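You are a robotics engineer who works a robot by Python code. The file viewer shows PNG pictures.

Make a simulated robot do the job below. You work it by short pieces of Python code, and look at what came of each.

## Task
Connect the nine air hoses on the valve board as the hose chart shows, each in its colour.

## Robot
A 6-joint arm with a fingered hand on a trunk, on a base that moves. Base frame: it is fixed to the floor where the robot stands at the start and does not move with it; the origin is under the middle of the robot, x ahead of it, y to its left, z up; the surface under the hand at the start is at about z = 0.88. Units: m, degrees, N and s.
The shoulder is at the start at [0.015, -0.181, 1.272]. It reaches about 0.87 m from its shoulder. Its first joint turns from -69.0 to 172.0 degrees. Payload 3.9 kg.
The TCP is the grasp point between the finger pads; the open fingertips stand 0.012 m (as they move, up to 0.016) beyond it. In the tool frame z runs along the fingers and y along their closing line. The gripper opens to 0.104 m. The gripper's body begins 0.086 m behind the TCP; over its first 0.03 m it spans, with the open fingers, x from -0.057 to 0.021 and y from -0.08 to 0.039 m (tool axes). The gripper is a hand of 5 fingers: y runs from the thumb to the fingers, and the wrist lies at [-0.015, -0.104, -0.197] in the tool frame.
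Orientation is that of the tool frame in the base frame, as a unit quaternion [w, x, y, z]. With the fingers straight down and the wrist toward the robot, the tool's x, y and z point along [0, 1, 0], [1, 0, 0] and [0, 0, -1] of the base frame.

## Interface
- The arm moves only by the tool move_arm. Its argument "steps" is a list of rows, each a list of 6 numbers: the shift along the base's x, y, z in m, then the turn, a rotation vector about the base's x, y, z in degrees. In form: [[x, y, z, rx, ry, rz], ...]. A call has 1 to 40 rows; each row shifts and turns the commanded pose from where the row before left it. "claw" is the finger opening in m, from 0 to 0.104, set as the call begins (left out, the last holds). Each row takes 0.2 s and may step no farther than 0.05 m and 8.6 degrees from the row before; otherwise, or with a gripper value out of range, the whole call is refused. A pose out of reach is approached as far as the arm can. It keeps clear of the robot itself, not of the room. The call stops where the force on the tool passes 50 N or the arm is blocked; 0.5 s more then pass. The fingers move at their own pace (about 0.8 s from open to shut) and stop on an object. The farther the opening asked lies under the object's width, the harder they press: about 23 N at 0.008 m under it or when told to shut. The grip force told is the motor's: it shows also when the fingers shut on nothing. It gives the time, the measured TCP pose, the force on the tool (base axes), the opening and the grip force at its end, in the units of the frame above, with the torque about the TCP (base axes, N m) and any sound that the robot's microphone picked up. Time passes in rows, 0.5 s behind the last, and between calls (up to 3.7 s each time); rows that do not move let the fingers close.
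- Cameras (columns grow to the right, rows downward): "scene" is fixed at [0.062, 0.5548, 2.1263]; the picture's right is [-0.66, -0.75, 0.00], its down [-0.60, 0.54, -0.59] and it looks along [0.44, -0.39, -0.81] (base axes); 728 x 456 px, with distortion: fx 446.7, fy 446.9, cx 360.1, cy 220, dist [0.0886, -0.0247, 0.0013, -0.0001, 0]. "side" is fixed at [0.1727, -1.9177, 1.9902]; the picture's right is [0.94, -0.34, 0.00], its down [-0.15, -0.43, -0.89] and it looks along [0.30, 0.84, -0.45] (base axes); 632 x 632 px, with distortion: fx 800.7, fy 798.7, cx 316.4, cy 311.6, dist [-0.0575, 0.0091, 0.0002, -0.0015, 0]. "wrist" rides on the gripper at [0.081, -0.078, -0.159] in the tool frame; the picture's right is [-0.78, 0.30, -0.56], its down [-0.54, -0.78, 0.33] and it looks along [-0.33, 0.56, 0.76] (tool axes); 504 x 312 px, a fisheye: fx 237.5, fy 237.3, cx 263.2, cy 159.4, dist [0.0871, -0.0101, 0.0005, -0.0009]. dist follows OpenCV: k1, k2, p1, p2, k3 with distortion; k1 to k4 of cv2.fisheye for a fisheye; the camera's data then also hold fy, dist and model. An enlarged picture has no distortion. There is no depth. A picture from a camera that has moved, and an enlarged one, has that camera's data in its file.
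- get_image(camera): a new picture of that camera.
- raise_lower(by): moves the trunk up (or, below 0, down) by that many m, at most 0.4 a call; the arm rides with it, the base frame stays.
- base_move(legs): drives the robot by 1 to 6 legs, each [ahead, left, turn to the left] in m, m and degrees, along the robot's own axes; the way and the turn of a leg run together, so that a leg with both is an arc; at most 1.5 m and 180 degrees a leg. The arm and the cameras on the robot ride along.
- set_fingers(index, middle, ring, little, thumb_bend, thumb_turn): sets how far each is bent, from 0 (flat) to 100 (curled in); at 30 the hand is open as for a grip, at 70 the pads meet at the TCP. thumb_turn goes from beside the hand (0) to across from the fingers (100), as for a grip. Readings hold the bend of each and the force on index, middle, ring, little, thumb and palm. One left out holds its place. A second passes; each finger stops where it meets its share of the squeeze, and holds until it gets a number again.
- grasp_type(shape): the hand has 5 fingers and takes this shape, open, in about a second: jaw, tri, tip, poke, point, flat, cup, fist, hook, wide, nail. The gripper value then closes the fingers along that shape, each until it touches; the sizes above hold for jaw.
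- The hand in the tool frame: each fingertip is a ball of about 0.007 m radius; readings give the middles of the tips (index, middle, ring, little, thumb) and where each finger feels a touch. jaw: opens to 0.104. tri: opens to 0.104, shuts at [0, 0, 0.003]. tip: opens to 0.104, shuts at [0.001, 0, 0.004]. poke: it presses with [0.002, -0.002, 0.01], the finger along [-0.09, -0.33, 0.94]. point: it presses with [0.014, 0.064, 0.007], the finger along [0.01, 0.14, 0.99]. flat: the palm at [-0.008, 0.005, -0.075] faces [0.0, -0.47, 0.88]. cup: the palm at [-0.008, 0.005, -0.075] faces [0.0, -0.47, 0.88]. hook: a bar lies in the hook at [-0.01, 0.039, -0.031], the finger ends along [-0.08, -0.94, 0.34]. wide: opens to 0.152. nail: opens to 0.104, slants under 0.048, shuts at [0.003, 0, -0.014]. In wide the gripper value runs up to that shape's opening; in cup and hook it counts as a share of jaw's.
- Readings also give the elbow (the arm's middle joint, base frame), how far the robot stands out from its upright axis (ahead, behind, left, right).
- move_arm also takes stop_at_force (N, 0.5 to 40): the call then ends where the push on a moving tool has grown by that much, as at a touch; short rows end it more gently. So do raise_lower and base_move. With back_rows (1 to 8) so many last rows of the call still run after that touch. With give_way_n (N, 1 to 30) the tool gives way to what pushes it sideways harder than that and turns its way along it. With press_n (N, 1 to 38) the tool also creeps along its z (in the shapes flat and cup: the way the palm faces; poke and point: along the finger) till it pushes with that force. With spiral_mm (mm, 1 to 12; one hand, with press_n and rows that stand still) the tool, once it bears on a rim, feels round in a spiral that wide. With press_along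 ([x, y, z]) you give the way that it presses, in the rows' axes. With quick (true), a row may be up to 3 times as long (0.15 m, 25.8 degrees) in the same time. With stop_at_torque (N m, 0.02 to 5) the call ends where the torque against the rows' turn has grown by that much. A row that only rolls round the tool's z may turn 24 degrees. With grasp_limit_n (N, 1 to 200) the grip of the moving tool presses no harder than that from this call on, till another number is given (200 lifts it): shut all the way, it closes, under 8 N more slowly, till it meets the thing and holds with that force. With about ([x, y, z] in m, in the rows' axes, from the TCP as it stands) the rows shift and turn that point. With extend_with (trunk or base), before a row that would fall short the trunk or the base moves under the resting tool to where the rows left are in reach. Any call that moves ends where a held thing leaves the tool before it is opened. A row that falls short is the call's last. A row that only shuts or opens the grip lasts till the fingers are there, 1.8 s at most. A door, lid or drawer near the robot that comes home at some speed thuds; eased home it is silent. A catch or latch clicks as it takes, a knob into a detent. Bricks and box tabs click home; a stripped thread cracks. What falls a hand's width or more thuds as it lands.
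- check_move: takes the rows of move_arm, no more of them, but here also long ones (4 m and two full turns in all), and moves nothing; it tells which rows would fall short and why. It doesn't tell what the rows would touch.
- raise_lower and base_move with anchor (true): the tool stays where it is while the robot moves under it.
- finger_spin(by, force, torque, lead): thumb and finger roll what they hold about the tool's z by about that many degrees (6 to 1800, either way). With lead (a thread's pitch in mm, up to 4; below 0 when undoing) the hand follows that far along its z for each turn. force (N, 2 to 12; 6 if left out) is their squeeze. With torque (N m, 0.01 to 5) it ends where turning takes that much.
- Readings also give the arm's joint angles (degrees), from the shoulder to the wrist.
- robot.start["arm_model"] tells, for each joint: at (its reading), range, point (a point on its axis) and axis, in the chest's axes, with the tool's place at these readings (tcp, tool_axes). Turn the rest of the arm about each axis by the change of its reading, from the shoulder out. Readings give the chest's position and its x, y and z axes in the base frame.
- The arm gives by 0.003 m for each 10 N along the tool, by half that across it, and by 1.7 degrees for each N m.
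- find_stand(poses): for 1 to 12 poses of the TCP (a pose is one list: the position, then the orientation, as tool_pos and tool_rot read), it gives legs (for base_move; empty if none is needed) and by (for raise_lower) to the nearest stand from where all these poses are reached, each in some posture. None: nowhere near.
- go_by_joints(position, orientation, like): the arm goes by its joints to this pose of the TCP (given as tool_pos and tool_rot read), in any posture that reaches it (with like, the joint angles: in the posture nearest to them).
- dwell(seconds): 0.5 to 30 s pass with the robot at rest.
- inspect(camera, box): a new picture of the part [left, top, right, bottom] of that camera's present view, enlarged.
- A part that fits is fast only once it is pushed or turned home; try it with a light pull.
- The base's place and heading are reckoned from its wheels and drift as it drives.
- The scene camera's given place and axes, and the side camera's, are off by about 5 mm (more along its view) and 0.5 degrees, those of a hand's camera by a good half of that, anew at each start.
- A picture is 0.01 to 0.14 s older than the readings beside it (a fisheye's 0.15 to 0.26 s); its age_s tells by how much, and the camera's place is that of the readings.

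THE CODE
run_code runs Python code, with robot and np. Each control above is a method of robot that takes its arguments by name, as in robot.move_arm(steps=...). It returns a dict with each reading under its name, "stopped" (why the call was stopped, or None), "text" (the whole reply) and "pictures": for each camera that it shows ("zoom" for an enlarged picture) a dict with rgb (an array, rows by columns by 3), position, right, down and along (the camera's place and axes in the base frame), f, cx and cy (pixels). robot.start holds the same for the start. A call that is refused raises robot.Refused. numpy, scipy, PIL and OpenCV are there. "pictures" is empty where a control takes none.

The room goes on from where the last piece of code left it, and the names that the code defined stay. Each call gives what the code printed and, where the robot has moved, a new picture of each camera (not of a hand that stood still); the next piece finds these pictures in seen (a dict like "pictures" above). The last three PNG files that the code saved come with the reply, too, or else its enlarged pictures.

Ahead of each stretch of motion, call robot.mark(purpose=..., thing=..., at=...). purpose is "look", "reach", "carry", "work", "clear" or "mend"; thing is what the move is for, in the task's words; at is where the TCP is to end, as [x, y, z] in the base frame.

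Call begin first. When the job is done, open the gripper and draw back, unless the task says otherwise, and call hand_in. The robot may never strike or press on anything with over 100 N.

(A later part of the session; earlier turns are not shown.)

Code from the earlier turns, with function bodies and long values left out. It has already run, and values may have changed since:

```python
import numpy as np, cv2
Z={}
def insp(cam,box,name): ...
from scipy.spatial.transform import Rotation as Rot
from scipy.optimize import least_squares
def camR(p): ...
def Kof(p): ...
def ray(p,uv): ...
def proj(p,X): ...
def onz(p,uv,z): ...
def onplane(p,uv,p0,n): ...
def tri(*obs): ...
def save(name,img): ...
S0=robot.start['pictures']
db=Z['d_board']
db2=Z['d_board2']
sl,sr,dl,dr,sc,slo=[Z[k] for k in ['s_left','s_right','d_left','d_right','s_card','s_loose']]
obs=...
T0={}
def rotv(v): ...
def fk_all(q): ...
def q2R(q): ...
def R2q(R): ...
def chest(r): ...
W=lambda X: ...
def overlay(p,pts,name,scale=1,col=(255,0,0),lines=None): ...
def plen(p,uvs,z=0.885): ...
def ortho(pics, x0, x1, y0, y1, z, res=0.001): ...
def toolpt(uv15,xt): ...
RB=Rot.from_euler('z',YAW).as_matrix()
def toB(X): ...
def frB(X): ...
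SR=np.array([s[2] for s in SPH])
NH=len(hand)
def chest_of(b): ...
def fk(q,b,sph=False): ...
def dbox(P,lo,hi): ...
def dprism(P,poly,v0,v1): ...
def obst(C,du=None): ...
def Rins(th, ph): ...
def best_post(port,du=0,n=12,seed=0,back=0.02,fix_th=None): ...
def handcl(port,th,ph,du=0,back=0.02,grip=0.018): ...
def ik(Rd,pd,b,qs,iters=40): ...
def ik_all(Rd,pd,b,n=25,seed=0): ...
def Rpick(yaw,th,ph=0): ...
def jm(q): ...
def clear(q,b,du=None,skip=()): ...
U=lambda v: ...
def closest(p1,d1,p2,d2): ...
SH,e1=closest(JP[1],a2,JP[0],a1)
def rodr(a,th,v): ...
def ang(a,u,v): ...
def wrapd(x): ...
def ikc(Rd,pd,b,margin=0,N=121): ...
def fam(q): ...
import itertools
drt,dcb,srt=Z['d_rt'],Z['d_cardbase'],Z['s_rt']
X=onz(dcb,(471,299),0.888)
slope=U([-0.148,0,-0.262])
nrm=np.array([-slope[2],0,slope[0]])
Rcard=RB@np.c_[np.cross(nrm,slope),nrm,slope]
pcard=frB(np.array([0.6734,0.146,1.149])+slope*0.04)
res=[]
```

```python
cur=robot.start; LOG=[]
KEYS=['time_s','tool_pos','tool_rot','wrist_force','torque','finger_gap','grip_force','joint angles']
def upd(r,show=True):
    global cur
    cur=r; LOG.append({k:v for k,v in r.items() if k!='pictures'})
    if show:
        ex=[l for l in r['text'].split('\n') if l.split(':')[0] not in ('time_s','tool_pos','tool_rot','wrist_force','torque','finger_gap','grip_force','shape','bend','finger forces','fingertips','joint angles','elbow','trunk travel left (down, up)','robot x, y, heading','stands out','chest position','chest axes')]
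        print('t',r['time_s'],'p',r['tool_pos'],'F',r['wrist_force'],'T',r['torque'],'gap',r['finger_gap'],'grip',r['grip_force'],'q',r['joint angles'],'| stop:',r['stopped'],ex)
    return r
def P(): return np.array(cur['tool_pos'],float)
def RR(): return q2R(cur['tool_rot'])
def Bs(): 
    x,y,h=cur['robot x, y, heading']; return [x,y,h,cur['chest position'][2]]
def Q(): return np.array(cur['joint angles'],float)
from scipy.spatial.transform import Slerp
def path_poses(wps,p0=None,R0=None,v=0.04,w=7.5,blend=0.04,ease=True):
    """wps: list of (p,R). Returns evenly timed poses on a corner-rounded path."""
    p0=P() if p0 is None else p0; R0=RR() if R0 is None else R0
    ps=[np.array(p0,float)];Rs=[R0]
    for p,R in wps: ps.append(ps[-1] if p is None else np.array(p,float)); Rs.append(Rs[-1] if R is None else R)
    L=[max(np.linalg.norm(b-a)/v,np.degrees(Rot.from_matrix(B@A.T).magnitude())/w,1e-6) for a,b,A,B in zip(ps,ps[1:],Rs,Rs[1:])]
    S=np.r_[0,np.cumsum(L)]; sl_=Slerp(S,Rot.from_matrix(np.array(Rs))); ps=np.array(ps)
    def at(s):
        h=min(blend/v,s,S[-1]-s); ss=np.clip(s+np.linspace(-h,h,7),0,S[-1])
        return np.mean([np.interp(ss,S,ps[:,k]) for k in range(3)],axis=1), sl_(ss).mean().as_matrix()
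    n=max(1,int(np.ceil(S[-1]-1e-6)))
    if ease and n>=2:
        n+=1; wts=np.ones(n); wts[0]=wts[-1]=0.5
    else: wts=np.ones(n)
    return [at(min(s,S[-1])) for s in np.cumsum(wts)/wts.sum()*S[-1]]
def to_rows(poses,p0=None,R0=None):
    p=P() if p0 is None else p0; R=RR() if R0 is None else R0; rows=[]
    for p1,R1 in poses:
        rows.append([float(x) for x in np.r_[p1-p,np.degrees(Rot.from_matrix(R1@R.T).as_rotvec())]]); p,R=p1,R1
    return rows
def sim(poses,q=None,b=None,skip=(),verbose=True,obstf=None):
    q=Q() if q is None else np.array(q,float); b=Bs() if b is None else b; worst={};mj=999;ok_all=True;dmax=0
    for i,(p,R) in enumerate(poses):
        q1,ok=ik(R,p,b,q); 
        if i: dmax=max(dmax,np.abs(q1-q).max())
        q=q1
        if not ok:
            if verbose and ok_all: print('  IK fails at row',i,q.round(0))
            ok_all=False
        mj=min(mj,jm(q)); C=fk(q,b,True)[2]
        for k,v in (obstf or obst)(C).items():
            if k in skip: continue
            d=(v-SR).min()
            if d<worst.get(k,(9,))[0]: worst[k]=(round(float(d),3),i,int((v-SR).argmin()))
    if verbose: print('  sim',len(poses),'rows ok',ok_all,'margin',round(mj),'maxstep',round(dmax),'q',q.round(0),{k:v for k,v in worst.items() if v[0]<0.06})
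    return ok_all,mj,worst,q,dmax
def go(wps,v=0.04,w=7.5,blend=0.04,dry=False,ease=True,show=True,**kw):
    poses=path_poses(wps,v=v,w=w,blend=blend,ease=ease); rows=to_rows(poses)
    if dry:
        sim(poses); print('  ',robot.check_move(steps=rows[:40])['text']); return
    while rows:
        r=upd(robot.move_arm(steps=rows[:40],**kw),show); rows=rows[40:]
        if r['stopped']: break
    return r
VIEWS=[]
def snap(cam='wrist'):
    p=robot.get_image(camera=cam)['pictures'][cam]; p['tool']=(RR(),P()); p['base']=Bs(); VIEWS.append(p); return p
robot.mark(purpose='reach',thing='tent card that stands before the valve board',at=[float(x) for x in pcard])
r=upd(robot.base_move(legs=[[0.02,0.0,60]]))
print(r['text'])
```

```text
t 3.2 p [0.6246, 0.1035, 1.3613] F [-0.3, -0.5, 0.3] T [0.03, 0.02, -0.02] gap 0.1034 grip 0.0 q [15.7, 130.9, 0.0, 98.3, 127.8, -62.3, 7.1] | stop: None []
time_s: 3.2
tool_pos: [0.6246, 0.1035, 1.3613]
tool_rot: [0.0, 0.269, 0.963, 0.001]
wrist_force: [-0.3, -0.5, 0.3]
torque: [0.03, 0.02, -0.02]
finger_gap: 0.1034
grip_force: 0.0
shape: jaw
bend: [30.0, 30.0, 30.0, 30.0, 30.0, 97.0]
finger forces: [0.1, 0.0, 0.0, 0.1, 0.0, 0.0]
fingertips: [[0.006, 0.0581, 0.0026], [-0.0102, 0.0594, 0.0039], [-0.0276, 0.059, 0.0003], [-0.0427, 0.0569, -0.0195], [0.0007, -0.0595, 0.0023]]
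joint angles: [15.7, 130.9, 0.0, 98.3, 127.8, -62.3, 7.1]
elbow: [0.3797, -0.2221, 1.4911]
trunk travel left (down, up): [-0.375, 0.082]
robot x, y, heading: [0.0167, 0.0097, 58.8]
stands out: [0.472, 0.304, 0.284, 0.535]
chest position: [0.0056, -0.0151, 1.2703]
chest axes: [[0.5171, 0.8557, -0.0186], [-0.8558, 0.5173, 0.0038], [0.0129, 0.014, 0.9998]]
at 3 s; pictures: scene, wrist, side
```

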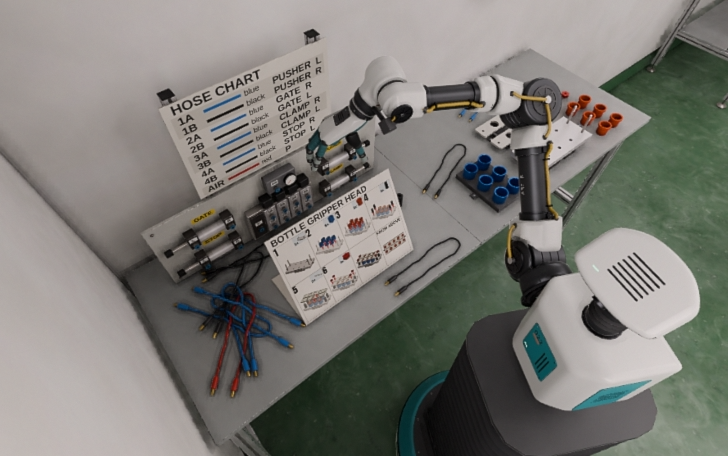

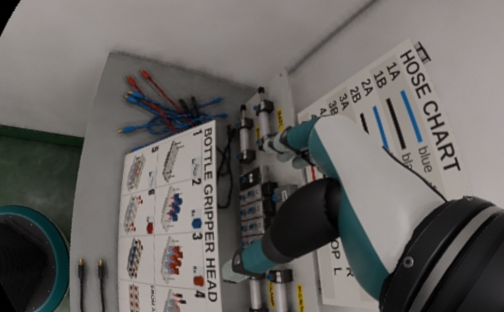

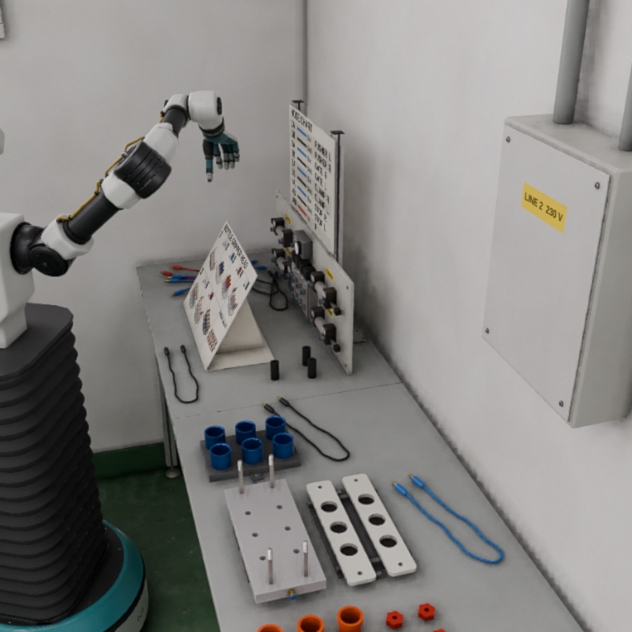

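```python
def winsp(box,name,cam='wrist'):
    p=robot.inspect(camera=cam,box=[int(round(x)) for x in box])['pictures']['zoom']; p['tool']=(RR(),P()); p['base']=Bs(); Z[name]=p; return p
w1=snap()
winsp([190,70,320,220],'w1a'); winsp([190,190,320,312],'w1b'); winsp([60,60,230,230],'w1c')
for n in ['w1a','w1b','w1c']:
    overlay(Z[n],[X for X in T0.values()],n+'.png',1.6)
ppre=pcard-Rcard[:,2]*0.09
go([(ppre,Rcard),(pcard,None)],dry=True)
```

```text
sim 13 rows ok True margin 13 maxstep 8 q [-21. 126.   0.  95. 117. -63.  69.] {'card': (0.005, 11, 15), 'leg': (0.047, 12, 15)}
   every row is in reach
fingertips at the last pose, as now bent (base frame): [[0.71, 0.114, 1.084], [0.709, 0.097, 1.083], [0.71, 0.08, 1.086], [0.717, 0.064, 1.104], [0.608, 0.113, 1.143]]
at 3 s; pictures: scene, wrist, side, w1a.png, w1b.png, w1c.png
```

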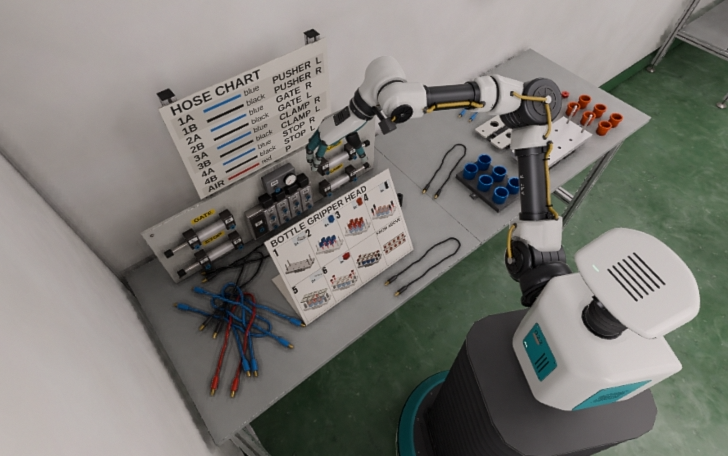

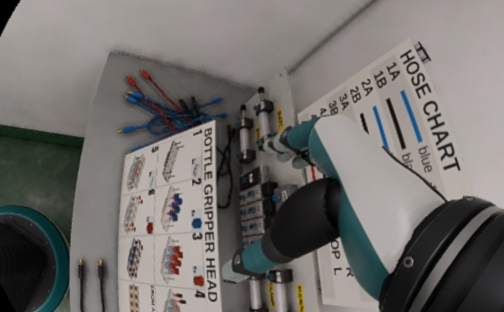

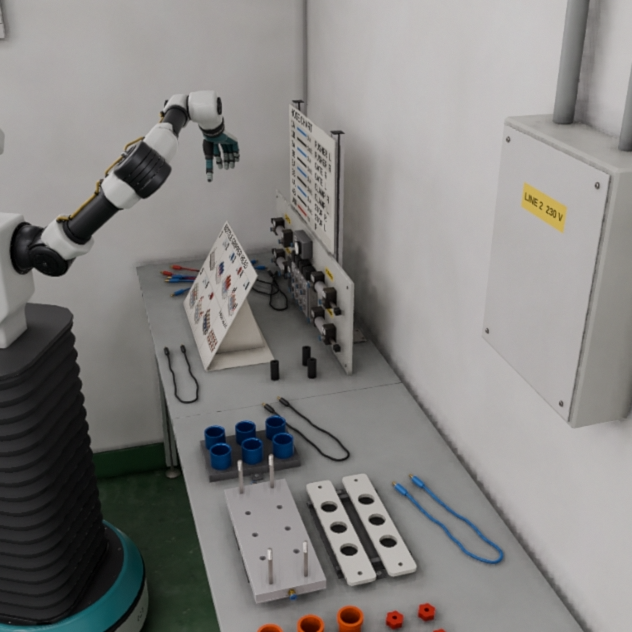

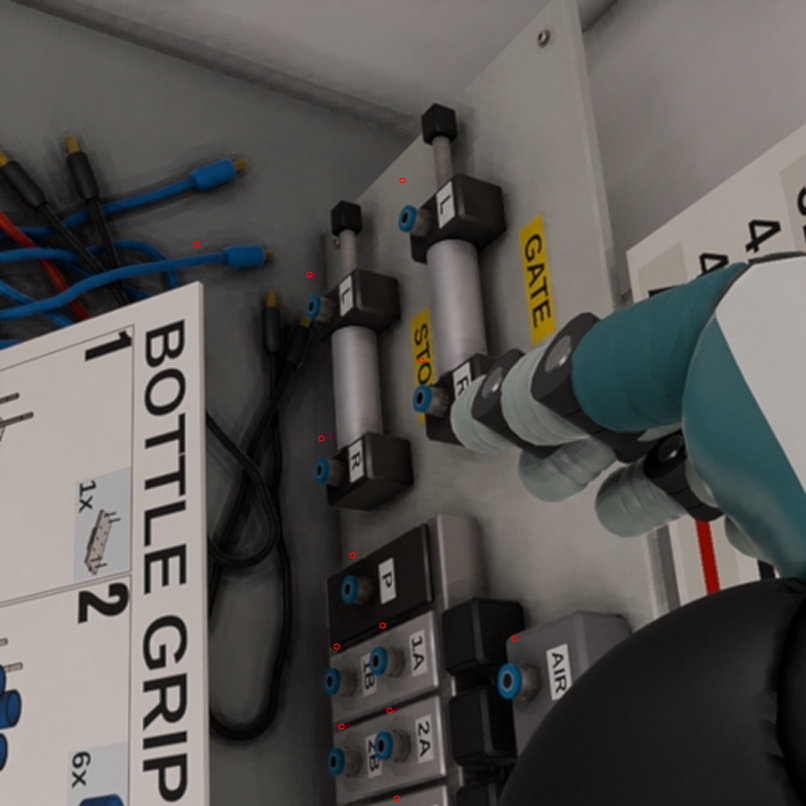

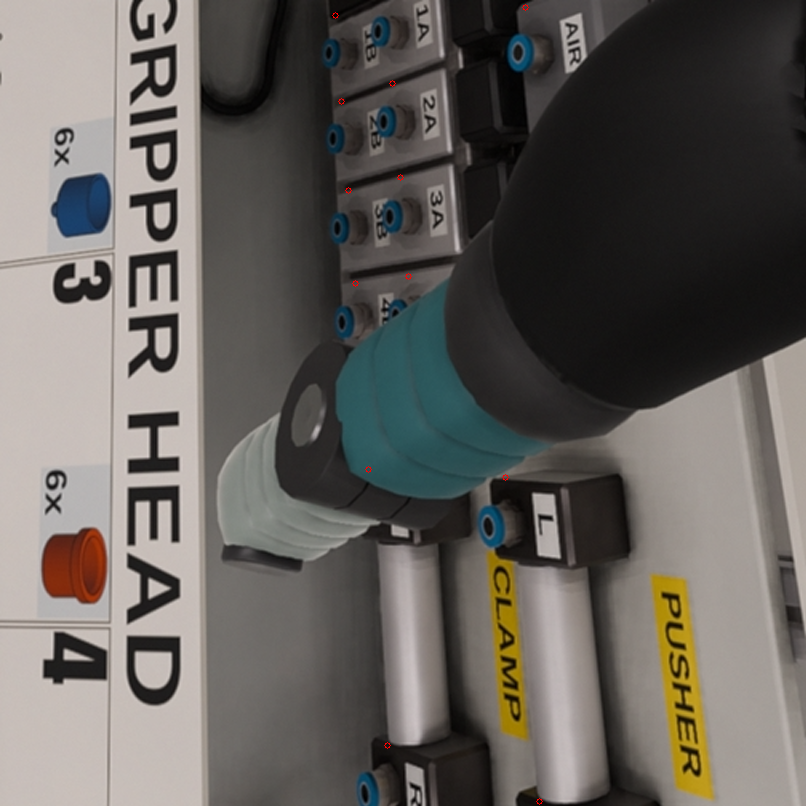

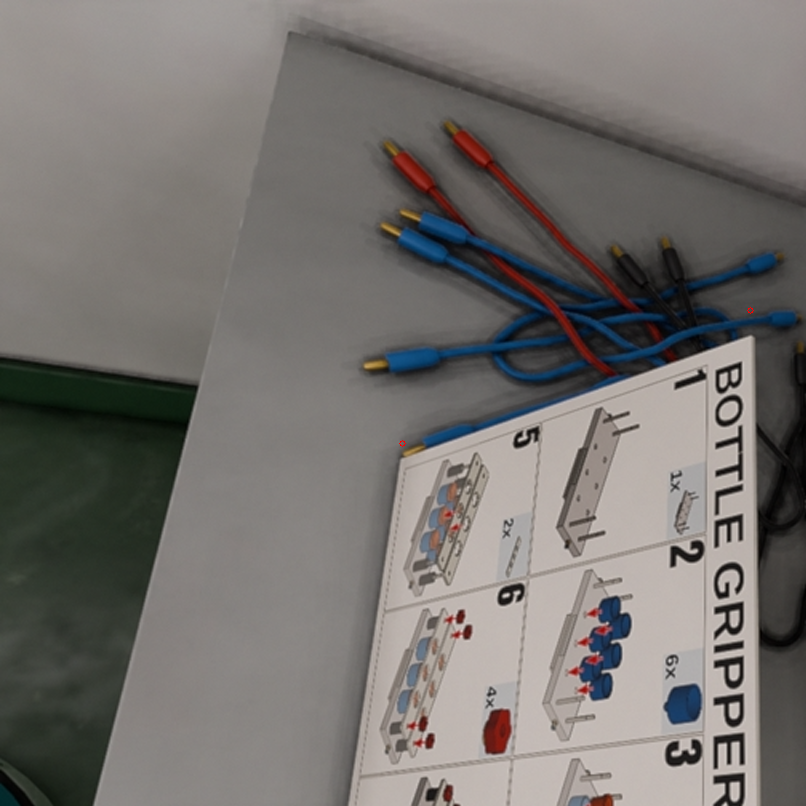

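```python
UP=0.84; ZB=0.94
PORT={'STOP L':(0.49,0),'STOP R':(0.38,0),'GATE L':(0.49,0.11),'GATE R':(0.38,0.11),'CLAMP L':(0.04,0),'CLAMP R':(-0.07,0),'PUSHER L':(0.04,0.11),'PUSHER R':(-0.07,0.11),'P':(0.30,0.025),'AIR':(0.221,0.16)}
for i in range(4):
    PORT['%dA'%(i+1)]=(0.254-0.044*i,0.05); PORT['%dB'%(i+1)]=(0.254-0.044*i,0)
PORT={k:np.array([UP,v,ZB+z]) for k,(v,z) in PORT.items()}
def xf(p,R,t):
    "picture p with its pose mapped by X'=R X+t"
    o=dict(p); o['position']=R@np.array(p['position'])+t
    for k in ('right','down','along'): o[k]=R@np.array(p[k])
    return o
def corr(p,d):
    "small correction of the camera in its own axes: d=(shift3, rotvec3 deg)"
    C=camR(p).T; Rn=C@rotv(np.radians(d[3:])); o=dict(p); o['position']=np.array(p['position'])+C@d[:3]
    o['right'],o['down'],o['along']=Rn.T; return o
def Tw(x): return Rot.from_euler('z',x[2],degrees=True).as_matrix(),np.array([x[0],x[1],x[3]])   # robot -> board frame
f16=lambda u,v:((u+0.5)/1.6-0.5,(v+0.5)/1.6-0.5)
wobs=[('w1a',k,f16(*uv)) for k,uv in {'GATE L':(406,218),'STOP L':(312,307),'GATE R':(421,399),'STOP R':(320,470),'P':(348,590),'1A':(377,661),'1B':(330,682),'2A':(382,746),'2B':(334,761),'AIR':(508,681)}.items()]
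wobs+=[('w1b',k,f16(*uv)) for k,uv in {'3A':(391,217),'3B':(338,228),'4B':(344,322),'PUSHER L':(490,526),'CLAMP R':(366,792)}.items()]
def resid(x):
    R,t=Tw(x[:4]); R0,t0=Tw([x[22],x[23],x[24],x[3]]); r=[]
    for n,k,uv in wobs: r+=list((proj(xf(corr(Z[n],x[4:10]),R,t),PORT[k])-uv)/0.8)
    for k,v in obs.items():
        if k in PORT:
            r+=list((proj(xf(corr(v[0][0],x[10:16]),R0,t0),PORT[k])-v[0][1])/0.8)
            r+=list((proj(xf(corr(v[1][0],x[16:22]),R0,t0),PORT[k])-v[1][1])/0.8)
    r+=list(x[4:10]/[0.003,0.003,0.004,0.3,0.3,0.3])+list(x[10:16]/[0.005,0.005,0.01,0.5,0.5,0.5])+list(x[16:22]/[0.005,0.005,0.01,0.5,0.5,0.5])
    r+=list((x[22:25]-x[:3])/[0.005,0.005,1.0])
    return np.array(r)
x0=np.zeros(25); x0[2]=x0[24]=3.2
s=least_squares(resid,x0,x_scale=np.r_[0.01,0.01,1,0.01,[0.01]*3,[1]*3,[0.01]*3,[1]*3,[0.01]*3,[1]*3,0.01,0.01,1]); x=s.x
print(x[:4],x[22:25],'\nwrist',x[4:10],'\nscene',x[10:16],'\nside',x[16:22],'rms',np.sqrt(np.mean(s.fun**2)),np.abs(s.fun).max())
LOC=x[:4].copy(); DW=x[4:10].copy(); DS=x[10:16].copy(); DD=x[16:22].copy(); LOC0=np.array([x[22],x[23],x[24],x[3]])
def cal(p):
    "picture with its pose in the board frame"
    if 'tool' in p: return xf(corr(p,DW),*Tw(p.get('loc',LOC)))
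    return xf(corr(p,DS if p['position'][2]>2.05 else DD),*Tw(LOC0))
for k,v in obs.items():
    if k not in PORT:
        X,e=tri(*[(cal(p),uv) for p,uv in v]); print(k,X,round(e,4))
print('cardTL',tri((cal(Z['w1a']),f16(202,282)),(cal(sc),(110,218))),'BL',tri((cal(Z['w1c']),f16(401,460)),(cal(sc),(215,429))))
for n,a,b in [('blue tip1',(332,157),(333,311)),('blue tip2',(363,170),(300,326)),('blk2 U',(343,241),(203,280))]:
    print(n,tri((cal(slo),a),(cal(drt),b)))
```

```text
[ 0.0028 -0.0009  4.4249  0.0025] [ 0.0019 -0.0006  3.4634] 
wrist [ 0.0008 -0.0001 -0.0009  0.0523  0.229  -0.1976] 
scene [ 0.      0.0023  0.0035 -0.3396  0.3646 -0.0724] 
side [ 0.0002  0.0005 -0.0011 -0.014   0.2211 -0.0036] rms 0.5359011508204011 1.5819285500114688
cardTL [0.6752 0.3548 1.1462] 0.0022
cardTR [ 0.6748 -0.0645  1.1437] 0.0006
cardBR [ 0.5258 -0.0643  0.8856] 0.0005
cardBL [0.5253 0.3568 0.8854] 0.0007
boardTR [ 0.8874 -0.1887  1.1498] 0.0
boardBR [ 0.8856 -0.1891  0.8833] 0.0012
boardTL [0.8869 0.588  1.1511] 0.0024
blk1a [0.4826 0.0884 0.8899] 0.0003
blk1b [0.4366 0.0888 0.8894] 0.0008
blk2a [ 0.6781 -0.2503  0.8887] 0.0
blk2b [ 0.6342 -0.268   0.8893] 0.0003
cardTL (array([0.6748, 0.3554, 1.1502]), np.float64(0.000337337119462128)) BL (array([0.525 , 0.3566, 0.8865]), np.float64(0.000731559827882213))
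blue tip1 (array([ 0.8785, -0.6324,  0.8886]), np.float64(0.0007157370672613114))
blue tip2 (array([ 0.8344, -0.6462,  0.8888]), np.float64(7.221512390482772e-05))
blk2 U (array([ 0.7599, -0.5331,  0.8847]), np.float64(0.0005407467335009945))
at 3 s; pictures: none, as the robot has not moved
```

```python
def setloc(x):
    global LOC,RB,TB
    LOC=np.array(x,float); R,t=Tw(LOC); RB=R.T; TB=t
def toB(X): return np.array(X)@RB+TB
def frB(X): return (np.array(X)-TB)@RB.T
setloc(LOC)
for n in ['w1a','w1b','w1c']: Z[n]['loc']=LOC.copy()
TZ=0.882
slope=U([-0.15,0,-0.26]); nrm=np.array([-slope[2],0,slope[0]])
RcardB=np.c_[np.cross(nrm,slope),nrm,slope]
pcardB=np.array([0.675,0.146,1.146])+slope*0.04+nrm*0.002+np.array([0,0.003,0])
def gob(wps,**kw): return go([(None if p is None else frB(p),None if R is None else RB@R) for p,R in wps],**kw)
def PB(): return toB(P())
def RBt(): return RB.T@RR()
def mark(purpose,thing,atB): robot.mark(purpose=purpose,thing=thing,at=[round(float(x),4) for x in frB(atB)])
mark('reach','tent card that stands before the valve board',pcardB)
gob([(pcardB-slope*0.10,RcardB),(pcardB,None)],claw=0.06,v=0.035)
print(PB(),pcardB)
w2=snap(); w2['loc']=LOC.copy()
```

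```text
t 7.2 p [0.6631, 0.1005, 1.1084] F [-0.8, 0.5, 0.3] T [-0.02, 0.0, 0.0] gap 0.0593 grip 0.0 q [-19.7, 124.4, 0.0, 95.7, 114.9, -63.7, 71.7] | stop: None ["joints allow a turn about the tool's z of: [60.0, -70.0]"]
[0.6562 0.1505 1.1109] [0.6567 0.149  1.1104]
at 7 s; pictures: scene, wrist, side
```

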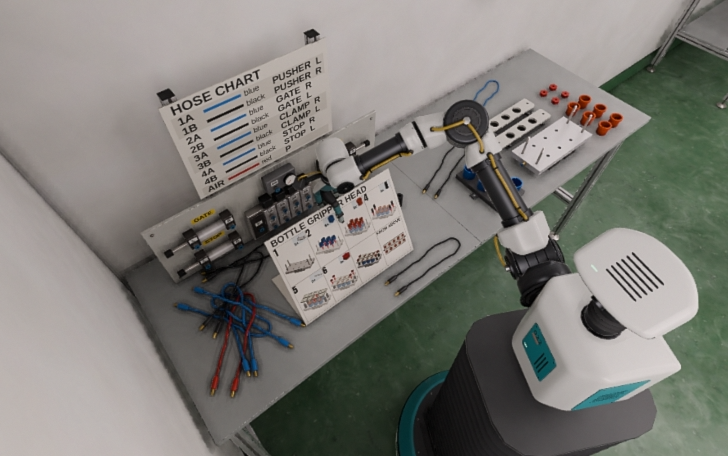

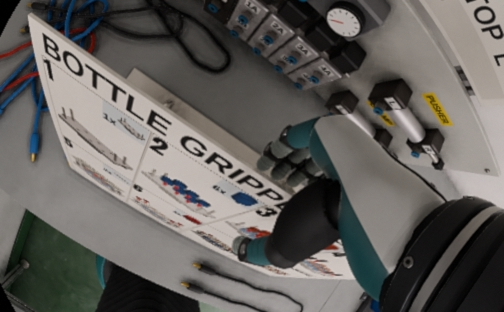

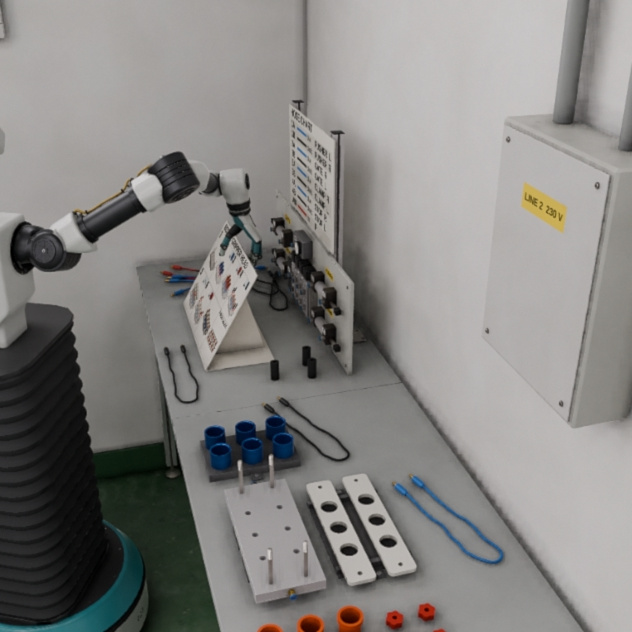

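```python
r=upd(robot.move_arm(steps=[[0]*6],claw=0.0))
print(r['text'])
winsp([200,100,360,280],'w2a')
```

```text
t 9.9 p [0.6637, 0.1009, 1.1091] F [0.1, -0.3, 0.5] T [0.04, 0.03, 0.03] gap 0.0001 grip 23.1 q [-19.7, 124.4, 0.0, 95.8, 114.8, -63.7, 71.7] | stop: None ['mean force: [0.19, -0.01, -0.1]', 'touch: [[0.0065, -0.0026, 0.0043], [-0.0108, -0.0029, 0.0027], [-0.0283, -0.0027, 0.0007], [-0.043, -0.0027, -0.0118], [0.0001, -0.006, 0.0028]]', "joints allow a turn about the tool's z of: [60.0, -70.0]"]
time_s: 9.9
tool_pos: [0.6637, 0.1009, 1.1091]
tool_rot: [-0.19, 0.709, 0.656, -0.176]
wrist_force: [0.1, -0.3, 0.5]
mean force: [0.19, -0.01, -0.1]
torque: [0.04, 0.03, 0.03]
finger_gap: 0.0001
grip_force: 23.1
shape: jaw
bend: [70.0, 71.0, 71.0, 71.0, 68.0, 100.0]
finger forces: [11.3, 2.9, 2.3, 0.4, 16.2, 0.0]
fingertips: [[0.0065, 0.0015, 0.0038], [-0.0105, 0.0018, 0.0024], [-0.0283, 0.0021, 0.0007], [-0.0434, 0.0023, -0.0116], [-0.0005, -0.0115, 0.0029]]
touch: [[0.0065, -0.0026, 0.0043], [-0.0108, -0.0029, 0.0027], [-0.0283, -0.0027, 0.0007], [-0.043, -0.0027, -0.0118], [0.0001, -0.006, 0.0028]]
joint angles: [-19.7, 124.4, 0.0, 95.8, 114.8, -63.7, 71.7]
elbow: [0.4594, -0.1286, 1.4365]
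joints allow a turn about the tool's z of: [60.0, -70.0]
trunk travel left (down, up): [-0.375, 0.082]
robot x, y, heading: [0.0167, 0.0098, 58.7]
stands out: [0.468, 0.304, 0.284, 0.591]
chest position: [0.0076, -0.0143, 1.2722]
chest axes: [[0.5174, 0.8555, -0.02], [-0.8556, 0.5176, 0.0042], [0.0139, 0.0149, 0.9998]]
at 10 s; pictures: scene, wrist, side, 037_zoom.png
```

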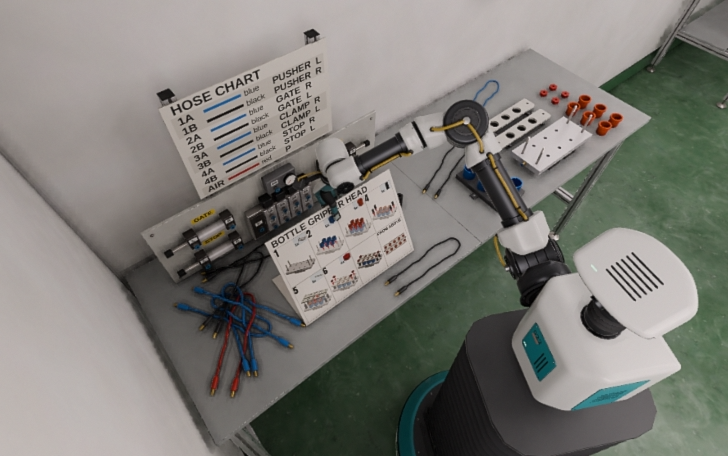

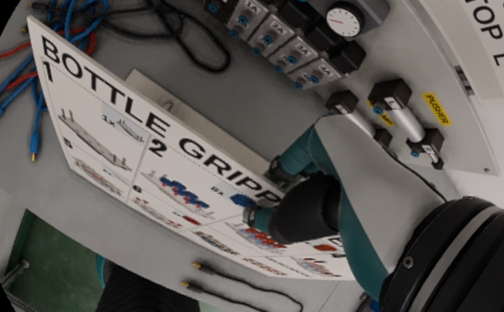

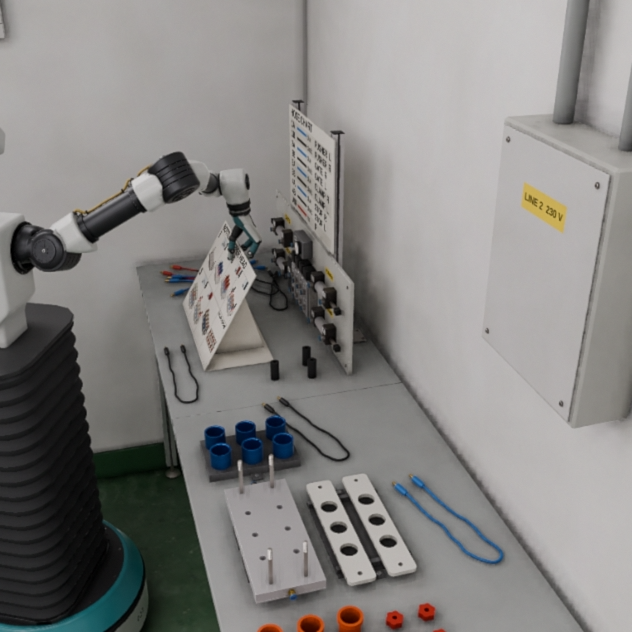

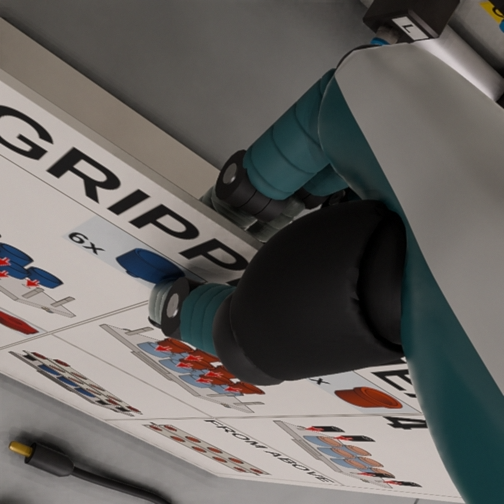

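```python
mark('carry','tent card, lifted to be set aside',PB()+[0,0,0.02])
r=upd(robot.move_arm(steps=[[0,0,0.003,0,0,0]]*6,stop_at_force=8))
print(r['text'])
```

```text
t 11.4 p [0.6653, 0.1007, 1.1279] F [0.3, -0.6, -2.1] T [-0.02, -0.07, -0.02] gap 0.0001 grip 23.3 q [-18.1, 125.7, 0.0, 94.7, 116.6, -65.5, 70.4] | stop: None ['touch: [[0.0077, -0.0017, 0.0043], [-0.0093, -0.0023, 0.0035], [-0.0282, -0.0036, 0.0011], -, [0.0001, -0.0061, 0.002]]', "joints allow a turn about the tool's z of: [50.0, -70.0]"]
time_s: 11.4
tool_pos: [0.6653, 0.1007, 1.1279]
tool_rot: [-0.189, 0.71, 0.656, -0.175]
wrist_force: [0.3, -0.6, -2.1]
torque: [-0.02, -0.07, -0.02]
finger_gap: 0.0001
grip_force: 23.3
shape: jaw
bend: [70.0, 71.0, 72.0, 72.0, 68.0, 100.0]
finger forces: [15.7, 5.5, 2.6, 0.0, 22.4, 0.0]
fingertips: [[0.007, 0.0019, 0.004], [-0.0101, 0.0026, 0.0037], [-0.028, 0.0005, 0.0003], [-0.0421, 0.0012, -0.0135], [0.0017, -0.0102, 0.0024]]
touch: [[0.0077, -0.0017, 0.0043], [-0.0093, -0.0023, 0.0035], [-0.0282, -0.0036, 0.0011], -, [0.0001, -0.0061, 0.002]]
joint angles: [-18.1, 125.7, 0.0, 94.7, 116.6, -65.5, 70.4]
elbow: [0.4567, -0.1294, 1.4432]
joints allow a turn about the tool's z of: [50.0, -70.0]
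trunk travel left (down, up): [-0.375, 0.082]
robot x, y, heading: [0.0167, 0.0098, 58.7]
stands out: [0.469, 0.304, 0.284, 0.592]
chest position: [0.0078, -0.0142, 1.2722]
chest axes: [[0.5174, 0.8555, -0.0201], [-0.8556, 0.5176, 0.0042], [0.014, 0.015, 0.9998]]
at 11 s; pictures: scene, wrist, side
```

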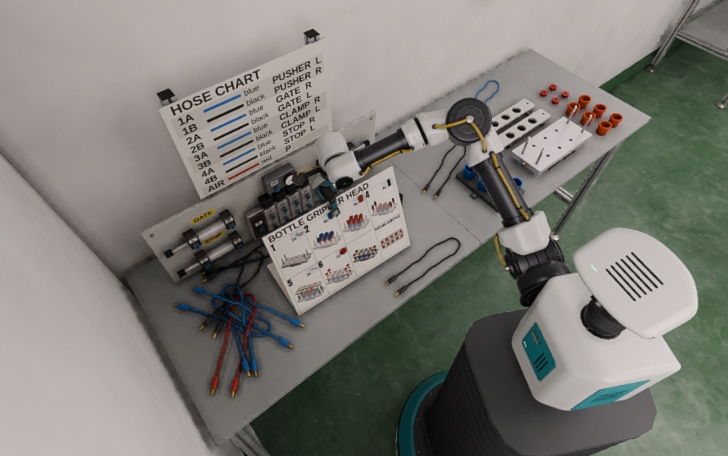

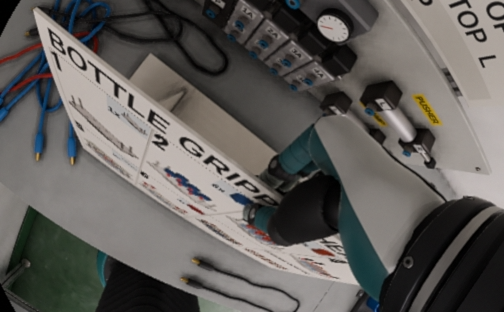

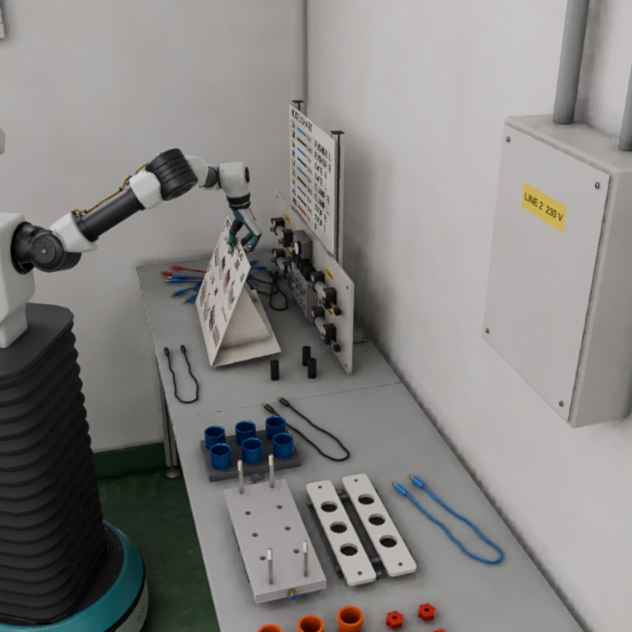

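```python
# room corner
o1,d1=ray(cal(S0['side']),(306,100)); w1['loc']=LOC.copy(); o2,d2=ray(cal(w1),(330,37))
s_=np.linalg.solve(np.c_[d1[:2],-d2[:2]],(o2-o1)[:2]); print('room corner',o1+d1*s_[0])
print('table back',onz(cal(drt),(315,130),TZ),onz(cal(srt),(415,24),TZ),'front',onz(cal(Z['w1c']),f16(290,32),TZ),onz(cal(srt),(693,189),TZ))
print('spacers',[onz(cal(db),uv,TZ) for uv in [(343,543),(445,537),(429,503)]], onplane(cal(db),(343,498),onz(cal(db),(343,543),TZ),[0,1,0]))
print('foot',onz(cal(db2),(492,472),TZ+0.004))
print('base now',toB([Bs()[0],Bs()[1],0]),PB())
def baseB(u,v,h,z):  # base pose given in the board frame -> robot frame
    p=frB([u,v,0]); return [p[0],p[1],h-LOC[2],z]
ppark=np.array([0.937,-0.409,1.111])
res=[]
for bu,bv,bh,bz in itertools.product([0.15,0.18,0.21],[-0.6,-0.5,-0.4,-0.3],[45,60,75,90],[1.27,1.35]):
    b=baseB(bu,bv,bh,bz)
    for q in ikc(RB@RcardB,frB(ppark),b,3):
        if fam(q)=='U-': res.append((round(jm(q)),(bu,bv,bh,bz),q.round(0),toB(fk(q,b,True)[2][-4]).round(2)))
for r in sorted(res,key=lambda r:-r[0])[:30]: print(r)
```

```text
room corner [1.0255 0.7166 1.4138]
table back [ 1.0057 -0.2629  0.882 ] [ 1.0063 -1.2209  0.882 ] front [0.4119 0.6971 0.882 ] [ 0.4085 -1.2212  0.882 ]
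spacers [array([ 0.695 , -0.1455,  0.882 ]), array([ 0.7925, -0.1624,  0.882 ]), array([ 0.7952, -0.0959,  0.882 ])] [ 0.6961 -0.1455  0.9321]
foot [ 0.9938 -0.0213  0.886 ]
base now [0.0187 0.0102 0.0025] [0.6584 0.1508 1.1304]
(39, (0.21, -0.4, 60, 1.35), array([-25., 108.,   0.,  77., 108., -64.,  49.]), array([ 0.68, -0.57,  1.43]))
(37, (0.21, -0.4, 60, 1.27), array([-15., 110.,   0.,  76., 108., -75.,  47.]), array([ 0.67, -0.58,  1.37]))
(36, (0.15, -0.5, 75, 1.27), array([-30., 111.,   0.,  47., 122., -75.,  35.]), array([ 0.65, -0.53,  1.36]))
(29, (0.21, -0.6, 75, 1.27), array([-28., 118.,   0.,  65., 121., -70.,  54.]), array([ 0.7 , -0.61,  1.39]))
(27, (0.18, -0.4, 60, 1.27), array([-33., 120.,   0.,  60., 127., -68.,  35.]), array([ 0.65, -0.52,  1.39]))
(27, (0.18, -0.3, 60, 1.27), array([  2.,  96.,   0.,  63.,  91., -88.,  33.]), array([ 0.64, -0.51,  1.31]))
(27, (0.21, -0.6, 75, 1.35), array([-39., 117.,   0.,  66., 124., -59.,  54.]), array([ 0.7 , -0.59,  1.45]))
(23, (0.15, -0.3, 60, 1.27), array([-43., 116.,   0.,  37., 137., -74.,  14.]), array([ 0.63, -0.42,  1.36]))
(22, (0.15, -0.5, 75, 1.35), array([-44., 111.,   0.,  47., 131., -64.,  34.]), array([ 0.65, -0.51,  1.41]))
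(22, (0.18, -0.4, 60, 1.35), array([-44., 119.,   0.,  61., 132., -57.,  33.]), array([ 0.66, -0.5 ,  1.45]))
(21, (0.18, -0.6, 75, 1.27), array([-45., 124.,   0.,  46., 139., -70.,  40.]), array([ 0.66, -0.55,  1.38]))
(15, (0.21, -0.5, 60, 1.35), array([-50., 132.,   0.,  65., 142., -53.,  41.]), array([ 0.68, -0.53,  1.47]))
(14, (0.21, -0.5, 60, 1.27), array([-40., 133.,   0.,  64., 139., -63.,  42.]), array([ 0.67, -0.55,  1.42]))
(14, (0.21, -0.3, 45, 1.27), array([-42., 133.,   0.,  61., 142., -63.,  24.]), array([ 0.64, -0.46,  1.42]))
(14, (0.21, -0.3, 45, 1.35), array([-52., 132.,   0.,  61., 146., -53.,  22.]), array([ 0.66, -0.45,  1.46]))
(11, (0.18, -0.5, 60, 1.27), array([-53., 136.,   0.,  45., 152., -68.,  30.]), array([ 0.65, -0.51,  1.39]))
(11, (0.18, -0.3, 60, 1.27), array([  30.,   80.,    0.,   62.,   63., -104.,   29.]), array([ 0.65, -0.49,  1.24]))
(9, (0.15, -0.4, 60, 1.27), array([-57., 128.,   0.,  32., 152., -74.,  18.]), array([ 0.63, -0.44,  1.36]))
(9, (0.15, -0.3, 60, 1.35), array([-57., 116.,   0.,  37., 149., -65.,  11.]), array([ 0.64, -0.4 ,  1.4 ]))
(9, (0.18, -0.6, 75, 1.35), array([-57., 124.,   0.,  46., 146., -61.,  38.]), array([ 0.67, -0.53,  1.43]))
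(7, (0.18, -0.3, 45, 1.27), array([-58., 137.,   0.,  38., 157., -70.,  12.]), array([ 0.63, -0.41,  1.37]))
(3, (0.18, -0.5, 60, 1.35), array([-63., 136.,   0.,  45., 157., -59.,  29.]), array([ 0.66, -0.49,  1.43]))
at 11 s; pictures: none, as the robot has not moved
```

```python
Rz=lambda a:Rot.from_euler('z',a,degrees=True).as_matrix()
def obst(C,du=None):
    Pp=toB(C)
    o={'board':dbox(Pp,[0.886,-0.189,0.88],[0.93,0.589,1.152]),'chart':dbox(Pp,[0.886,-0.02,1.15],[0.93,0.43,1.52]),
     'valve':dbox(Pp,[0.852,0.09,0.9],[0.9,0.33,1.072]),'reg':dbox(Pp,[0.84,0.14,1.08],[0.9,0.25,1.142]),
     'cyl':np.min([dbox(Pp,[0.846,v0,z-0.012],[0.9,v1,z+0.04]) for v0,v1 in [(-0.15,0.06),(0.36,0.57)] for z in (0.94,1.05)],0),
     'table':dbox(Pp,[0.408,-1.225,0.84],[1.01,0.70,TZ]),'wall':np.minimum(0.715-Pp[:,1],1.025-Pp[:,0]),
     'ebox':dbox(Pp,[0.92,-1.09,1.29],[1.03,-0.78,1.7]),
     'spacer':np.min([dbox(Pp,[u-0.011,v-0.011,0.88],[u+0.011,v+0.011,0.934]) for u,v in SPACERS],0),
     'cups':dbox(Pp,[0.44,-0.56,0.88],[0.665,-0.385,0.96]),'fixture':np.minimum(dbox(Pp,[0.44,-0.95,0.88],[0.62,-0.62,1.02]),dbox(Pp,[0.62,-0.95,0.88],[0.79,-0.61,0.915]))}
    if CARD is not None:
        Pc=Pp-np.array([CARD[0]-0.525,CARD[1],0])
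        o['card']=np.minimum(dprism(Pc,[(0.523,0.882),(0.528,0.882),(0.679,1.145),(0.675,1.147)],-0.211,0.211),dprism(Pc,[(0.528,0.882),(0.71,0.882),(0.64,1.08)],-0.13,0.13))
    return o
SPACERS=[(0.695,-0.1455),(0.7925,-0.1624),(0.7952,-0.096)]; CARD=None
def pb(wps): return [(None if p is None else frB(p),None if R is None else RB@R) for p,R in wps]
wp1=[(PB()+[-0.01,0,0.08],None),([0.566,-0.014,1.30],Rz(-12)@RcardB)]
ps=path_poses(pb(wp1),v=0.025,w=3); ok,mj,wo,qe,_=sim(ps)
b2=baseB(0.18,-0.45,75,Bs()[3]); R_,p_=fk(qe,b2); print(toB(p_),RB.T@R_)
ps2=path_poses(pb([([0.76,-0.425,1.27],RcardB),([0.895,-0.415,1.20],None),([0.895,-0.41,1.13],None),([0.942,-0.41,1.11],None),(np.array([0.942,-0.41,1.11])-slope*0.0+[-0.0,0,0.0],None)]),p0=p_,R0=R_,v=0.025,w=3); sim(ps2,qe,b2)
print(robot.check_move(steps=to_rows(ps))['text'])
def legs_to(b):
    "one leg that ends at base pose b (robot frame), as an arc"
    x,y,h,_=Bs(); d=Rz(-h)[:2,:2]@np.array([b[0]-x,b[1]-y]); a=np.radians(wrapd(b[2]-h))
    if abs(a)>1e-3:
        V=np.array([[np.sin(a),-(1-np.cos(a))],[1-np.cos(a),np.sin(a)]])/a; d=np.linalg.solve(V,d)
    return [[float(d[0]),float(d[1]),float(np.degrees(a))]]
print(legs_to(b2))
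```

```text
IK fails at row 8 [  35.   95.    0.  106.   97. -115.   85.]
  sim 13 rows ok False margin 0 maxstep 14 q [  38.  114.    0.  107.  117. -115.   89.] {}
[ 0.6943 -0.3271  1.347 ] [[-0.0153  0.8575 -0.5142]
 [ 0.9976  0.0481  0.0507]
 [ 0.0682 -0.5122 -0.8562]]
  IK fails at row 0 [  43.  108.    0.  108.  114. -115.   91.]
  sim 18 rows ok False margin 0 maxstep 23 q [  29.   81.    0.   62.   65. -108.   44.] {'wall': (0.011, 17, 11)}
would fall short: row 9, 10, 11, 12, 13 (row 9: joint 5 at its end (1 is at the shoulder); short by 0.005 m and 0.0 degrees; no clear posture reaches the last pose from here; it does with the base -0.071 m ahead and 0.071 to the left; with extend_with the robot looks for a place from which the rows are in reach)
fingertips at the last pose, as now bent (base frame): [[0.56, -0.049, 1.293], [0.555, -0.066, 1.293], [0.551, -0.083, 1.297], [0.554, -0.098, 1.308], [0.549, -0.052, 1.3]]
[[-0.37281006779467774, -0.3156470006902941, 11.875051832805186]]
at 11 s; pictures: scene, wrist, side
```

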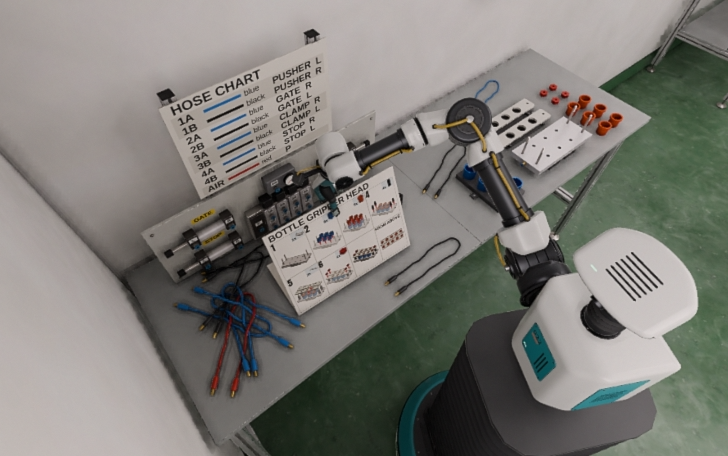

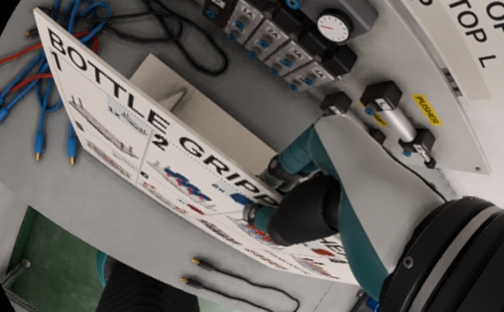

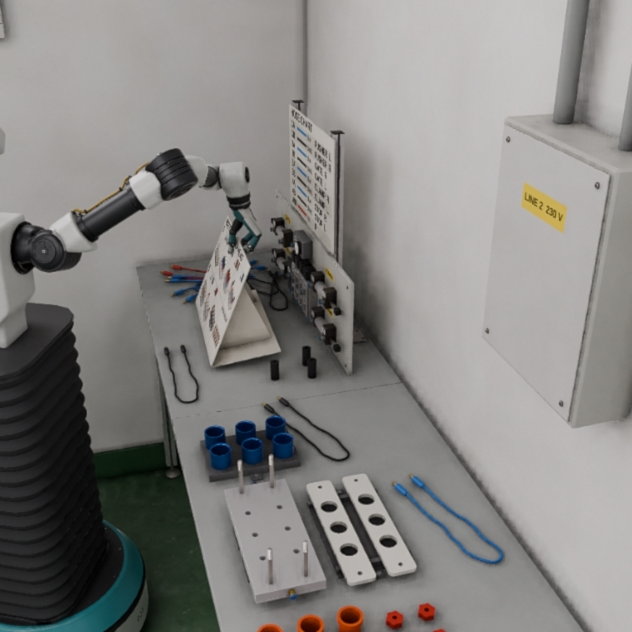

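```python
Ry=lambda a:Rot.from_euler('y',a,degrees=True).as_matrix()
Rx=lambda a:Rot.from_euler('x',a,degrees=True).as_matrix()
Rc2=Ry(-9)@RcardB; print(Rc2)
b1=Bs(); b1[3]+=0.075; p1=P()+[0,0,0.075]
wp1=[([0.585,0.0,1.29],Rz(-12)@Rc2)]
ps=path_poses(pb(wp1),p0=p1,v=0.025,w=3); ok,mj,wo,qe,_=sim(ps,None,b1)
b2=baseB(0.18,-0.45,75,b1[3]); R_,p_=fk(qe,b2); print(toB(p_),RB.T@R_)
ps2=path_poses(pb([([0.77,-0.425,1.25],Rc2),([0.895,-0.415,1.19],None),([0.895,-0.41,1.13],None),([0.942,-0.41,1.11],None)]),p0=p_,R0=R_,v=0.025,w=3); sim(ps2,qe,b2)
```

```text
[[ 0.      0.9337 -0.3581]
 [ 1.      0.      0.    ]
 [ 0.     -0.3581 -0.9337]]
  IK fails at row 3 [  19.   93.    0.  111.   89. -107.   87.]
  sim 9 rows ok False margin 8 maxstep 21 q [  22.  112.    0.  115.  103. -107.   95.] {}
[ 0.7156 -0.2789  1.3408] [[ 0.0053  0.9336 -0.3582]
 [ 0.9964 -0.0355 -0.0774]
 [-0.0849 -0.3565 -0.9304]]
  IK fails at row 0 [  31.  100.    0.  117.   96. -115.   96.]
  sim 19 rows ok False margin 0 maxstep 29 q [  18.   72.    0.   81.   62. -107.   62.] {'board': (0.044, 17, 16)}
at 11 s; pictures: none, as the robot has not moved
```

```python
import io,contextlib
out=[]
for hh,bv,bu in [(63,-0.42,0.18),(68,-0.45,0.18),(72,-0.45,0.18),(75,-0.5,0.17),(68,-0.48,0.19),(72,-0.52,0.18)]:
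  for tu,tv,tz in itertools.product([0.78,0.81,0.84],[-0.43],[1.26,1.28]):
    b2=baseB(bu,bv,hh,b1[3]); Rc_,pc_=chest_of(b2); Rc1,pc1=chest_of(b1)
    pp=Rc1@Rc_.T@(frB([tu,tv,tz])-pc_)+pc1; Rr=Rc1@Rc_.T@RB@Rc2
    ps=path_poses([(pp,Rr)],p0=p1,v=0.025,w=3); ok,mj,wo,qe,dm=sim(ps,None,b1,verbose=False)
    if not ok: continue
    R_,p_=fk(qe,b2)
    ps2=path_poses(pb([([0.895,-0.415,1.19],Rc2),([0.895,-0.41,1.13],None),([0.942,-0.41,1.11],None)]),p0=p_,R0=R_,v=0.025,w=3); ok2,mj2,wo2,qe2,dm2=sim(ps2,qe,b2,verbose=False)
    print((hh,bv,bu),(tu,tv,tz),toB(pp).round(3),round(mj),round(dm),qe.round(0),ok2,round(mj2),round(dm2),qe2.round(0))
```

```text
at 11 s; pictures: none, as the robot has not moved
```

```python
for pit in [0,-9,-20]:
  for du,dv in [(0,0),(0.04,0),(0.04,-0.08),(0.0,-0.08),(0.04,-0.16)]:
    for dz in [0.0,0.06]:
        ps=path_poses([(p1+np.array([du,dv,dz]),RB@Ry(pit)@RcardB)],p0=p1,v=0.02,w=3); ok,mj,wo,qe,dm=sim(ps,None,b1,verbose=False)
        print(pit,du,dv,dz,ok,round(mj),round(dm),qe.round(0),[ (fam(q),q.round(0)) for q in ikc(ps[-1][1],ps[-1][0],b1) if q[5]<0 and not ok])
```

```text
0 0 0 0.0 True 22 0 [-19. 125.   0.  93. 117. -65.  69.] []
0 0 0 0.06 True 16 2 [-16. 131.   0.  88. 124. -71.  64.] []
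0 0.04 0 0.0 True 16 7 [-29. 131.   0.  79. 129. -63.  57.] []
0 0.04 0 0.06 True 13 5 [-26. 134.   0.  74. 133. -70.  53.] []
0 0.04 -0.08 0.0 True 23 4 [ -6. 108.   0.  87. 102. -80.  62.] []
0 0.04 -0.08 0.06 True 23 3 [ -6. 116.   0.  83. 111. -82.  57.] []
0 0.0 -0.08 0.0 False 2 18 [  24.   79.    0.   98.   76. -113.   69.] []
0 0.0 -0.08 0.06 True 18 7 [ 12. 102.   0.  96.  97. -97.  68.] []
0 0.04 -0.16 0.0 False 16 12 [  9.  98.   0.  90.  93. -95.  63.] []
0 0.04 -0.16 0.06 False 0 10 [  38.   79.    0.   83.   69. -115.   52.] []
-9 0 0 0.0 True 23 6 [-12. 119.   0. 103.  98. -68.  82.] []
-9 0 0 0.06 True 21 4 [ -9. 126.   0.  99. 108. -70.  76.] []
-9 0.04 0 0.0 True 22 3 [-21. 125.   0.  92. 108. -61.  72.] []
-9 0.04 0 0.06 True 17 1 [-17. 130.   0.  88. 115. -66.  67.] []
-9 0.04 -0.08 0.0 False 13 16 [  18.   83.    0.   96.   70. -102.   66.] []
-9 0.04 -0.08 0.06 True 23 5 [  8. 104.   0.  94.  90. -90.  67.] []
-9 0.0 -0.08 0.0 False 2 24 [  23.   77.    0.  108.   70. -113.   77.] []
-9 0.0 -0.08 0.06 False 0 18 [  33.   78.    0.  104.   70. -115.   70.] []
-9 0.04 -0.16 0.0 False 19 12 [  7. 100.   0. 102.  89. -92.  74.] []
-9 0.04 -0.16 0.06 False 0 18 [  33.   81.    0.   96.   70. -115.   63.] []
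-20 0 0 0.0 True 23 6 [ -5. 109.   0. 113.  77. -76.  92.] []
-20 0 0 0.06 True 22 5 [ -2. 118.   0. 110.  88. -75.  88.] []
-20 0.04 0 0.0 True 22 5 [-13. 116.   0. 104.  83. -66.  88.] []
-20 0.04 0 0.06 True 22 4 [ -9. 123.   0. 101.  93. -68.  82.] []
-20 0.04 -0.08 0.0 False 4 17 [  22.   74.    0.  107.   56. -110.   72.] []
-20 0.04 -0.08 0.06 False 12 14 [  20.   90.    0.  105.   70. -102.   72.] []
-20 0.0 -0.08 0.0 False 0 21 [  22.   73.    0.  118.   62. -115.   82.] []
-20 0.0 -0.08 0.06 False 0 17 [  29.   78.    0.  114.   64. -115.   78.] []
-20 0.04 -0.16 0.0 False 1 20 [  21.   77.    0.  113.   66. -114.   80.] []
-20 0.04 -0.16 0.06 False 14 19 [ 14. 103.   0. 108.  84. -94.  79.] []
at 11 s; pictures: none, as the robot has not moved
```

```python
hB=Bs()[2]+LOC[2]; print(hB)
pcar=np.array([0.70,0.10,1.27])
ps=path_poses(pb([(pcar,Rc2)]),p0=p1,v=0.02,w=3); ok,mj,wo,qe,dm=sim(ps,None,b1)
for bu,bv in [(0.18,-0.505),(0.17,-0.505),(0.19,-0.505)]:
    b2=baseB(bu,bv,hB,b1[3]); R_,p_=fk(qe,b2); print(toB(p_))
    ps2=path_poses(pb([([0.895,-0.41,1.19],Rc2),([0.895,-0.41,1.13],None),([0.942,-0.41,1.11],None),([0.95,-0.41,1.15],None),([0.95,-0.41,1.19],None)]),p0=p_,R0=R_,v=0.025,w=3); sim(ps2,qe,b2)
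```

```text
63.12494816719484
  sim 6 rows ok True margin 23 maxstep 4 q [ -2. 115.   0.  93. 100. -79.  68.] {}
[ 0.8613 -0.4152  1.27  ]
  sim 13 rows ok True margin 20 maxstep 7 q [-37. 127.   0.  65. 125. -58.  48.] {'wall': (0.007, 11, 11)}
[ 0.8513 -0.4152  1.27  ]
  sim 13 rows ok True margin 19 maxstep 8 q [-41. 128.   0.  60. 130. -58.  43.] {'wall': (0.007, 11, 11)}
[ 0.8713 -0.4152  1.27  ]
  sim 13 rows ok True margin 22 maxstep 7 q [-33. 125.   0.  70. 119. -58.  52.] {'wall': (0.007, 11, 11)}
at 11 s; pictures: none, as the robot has not moved
```

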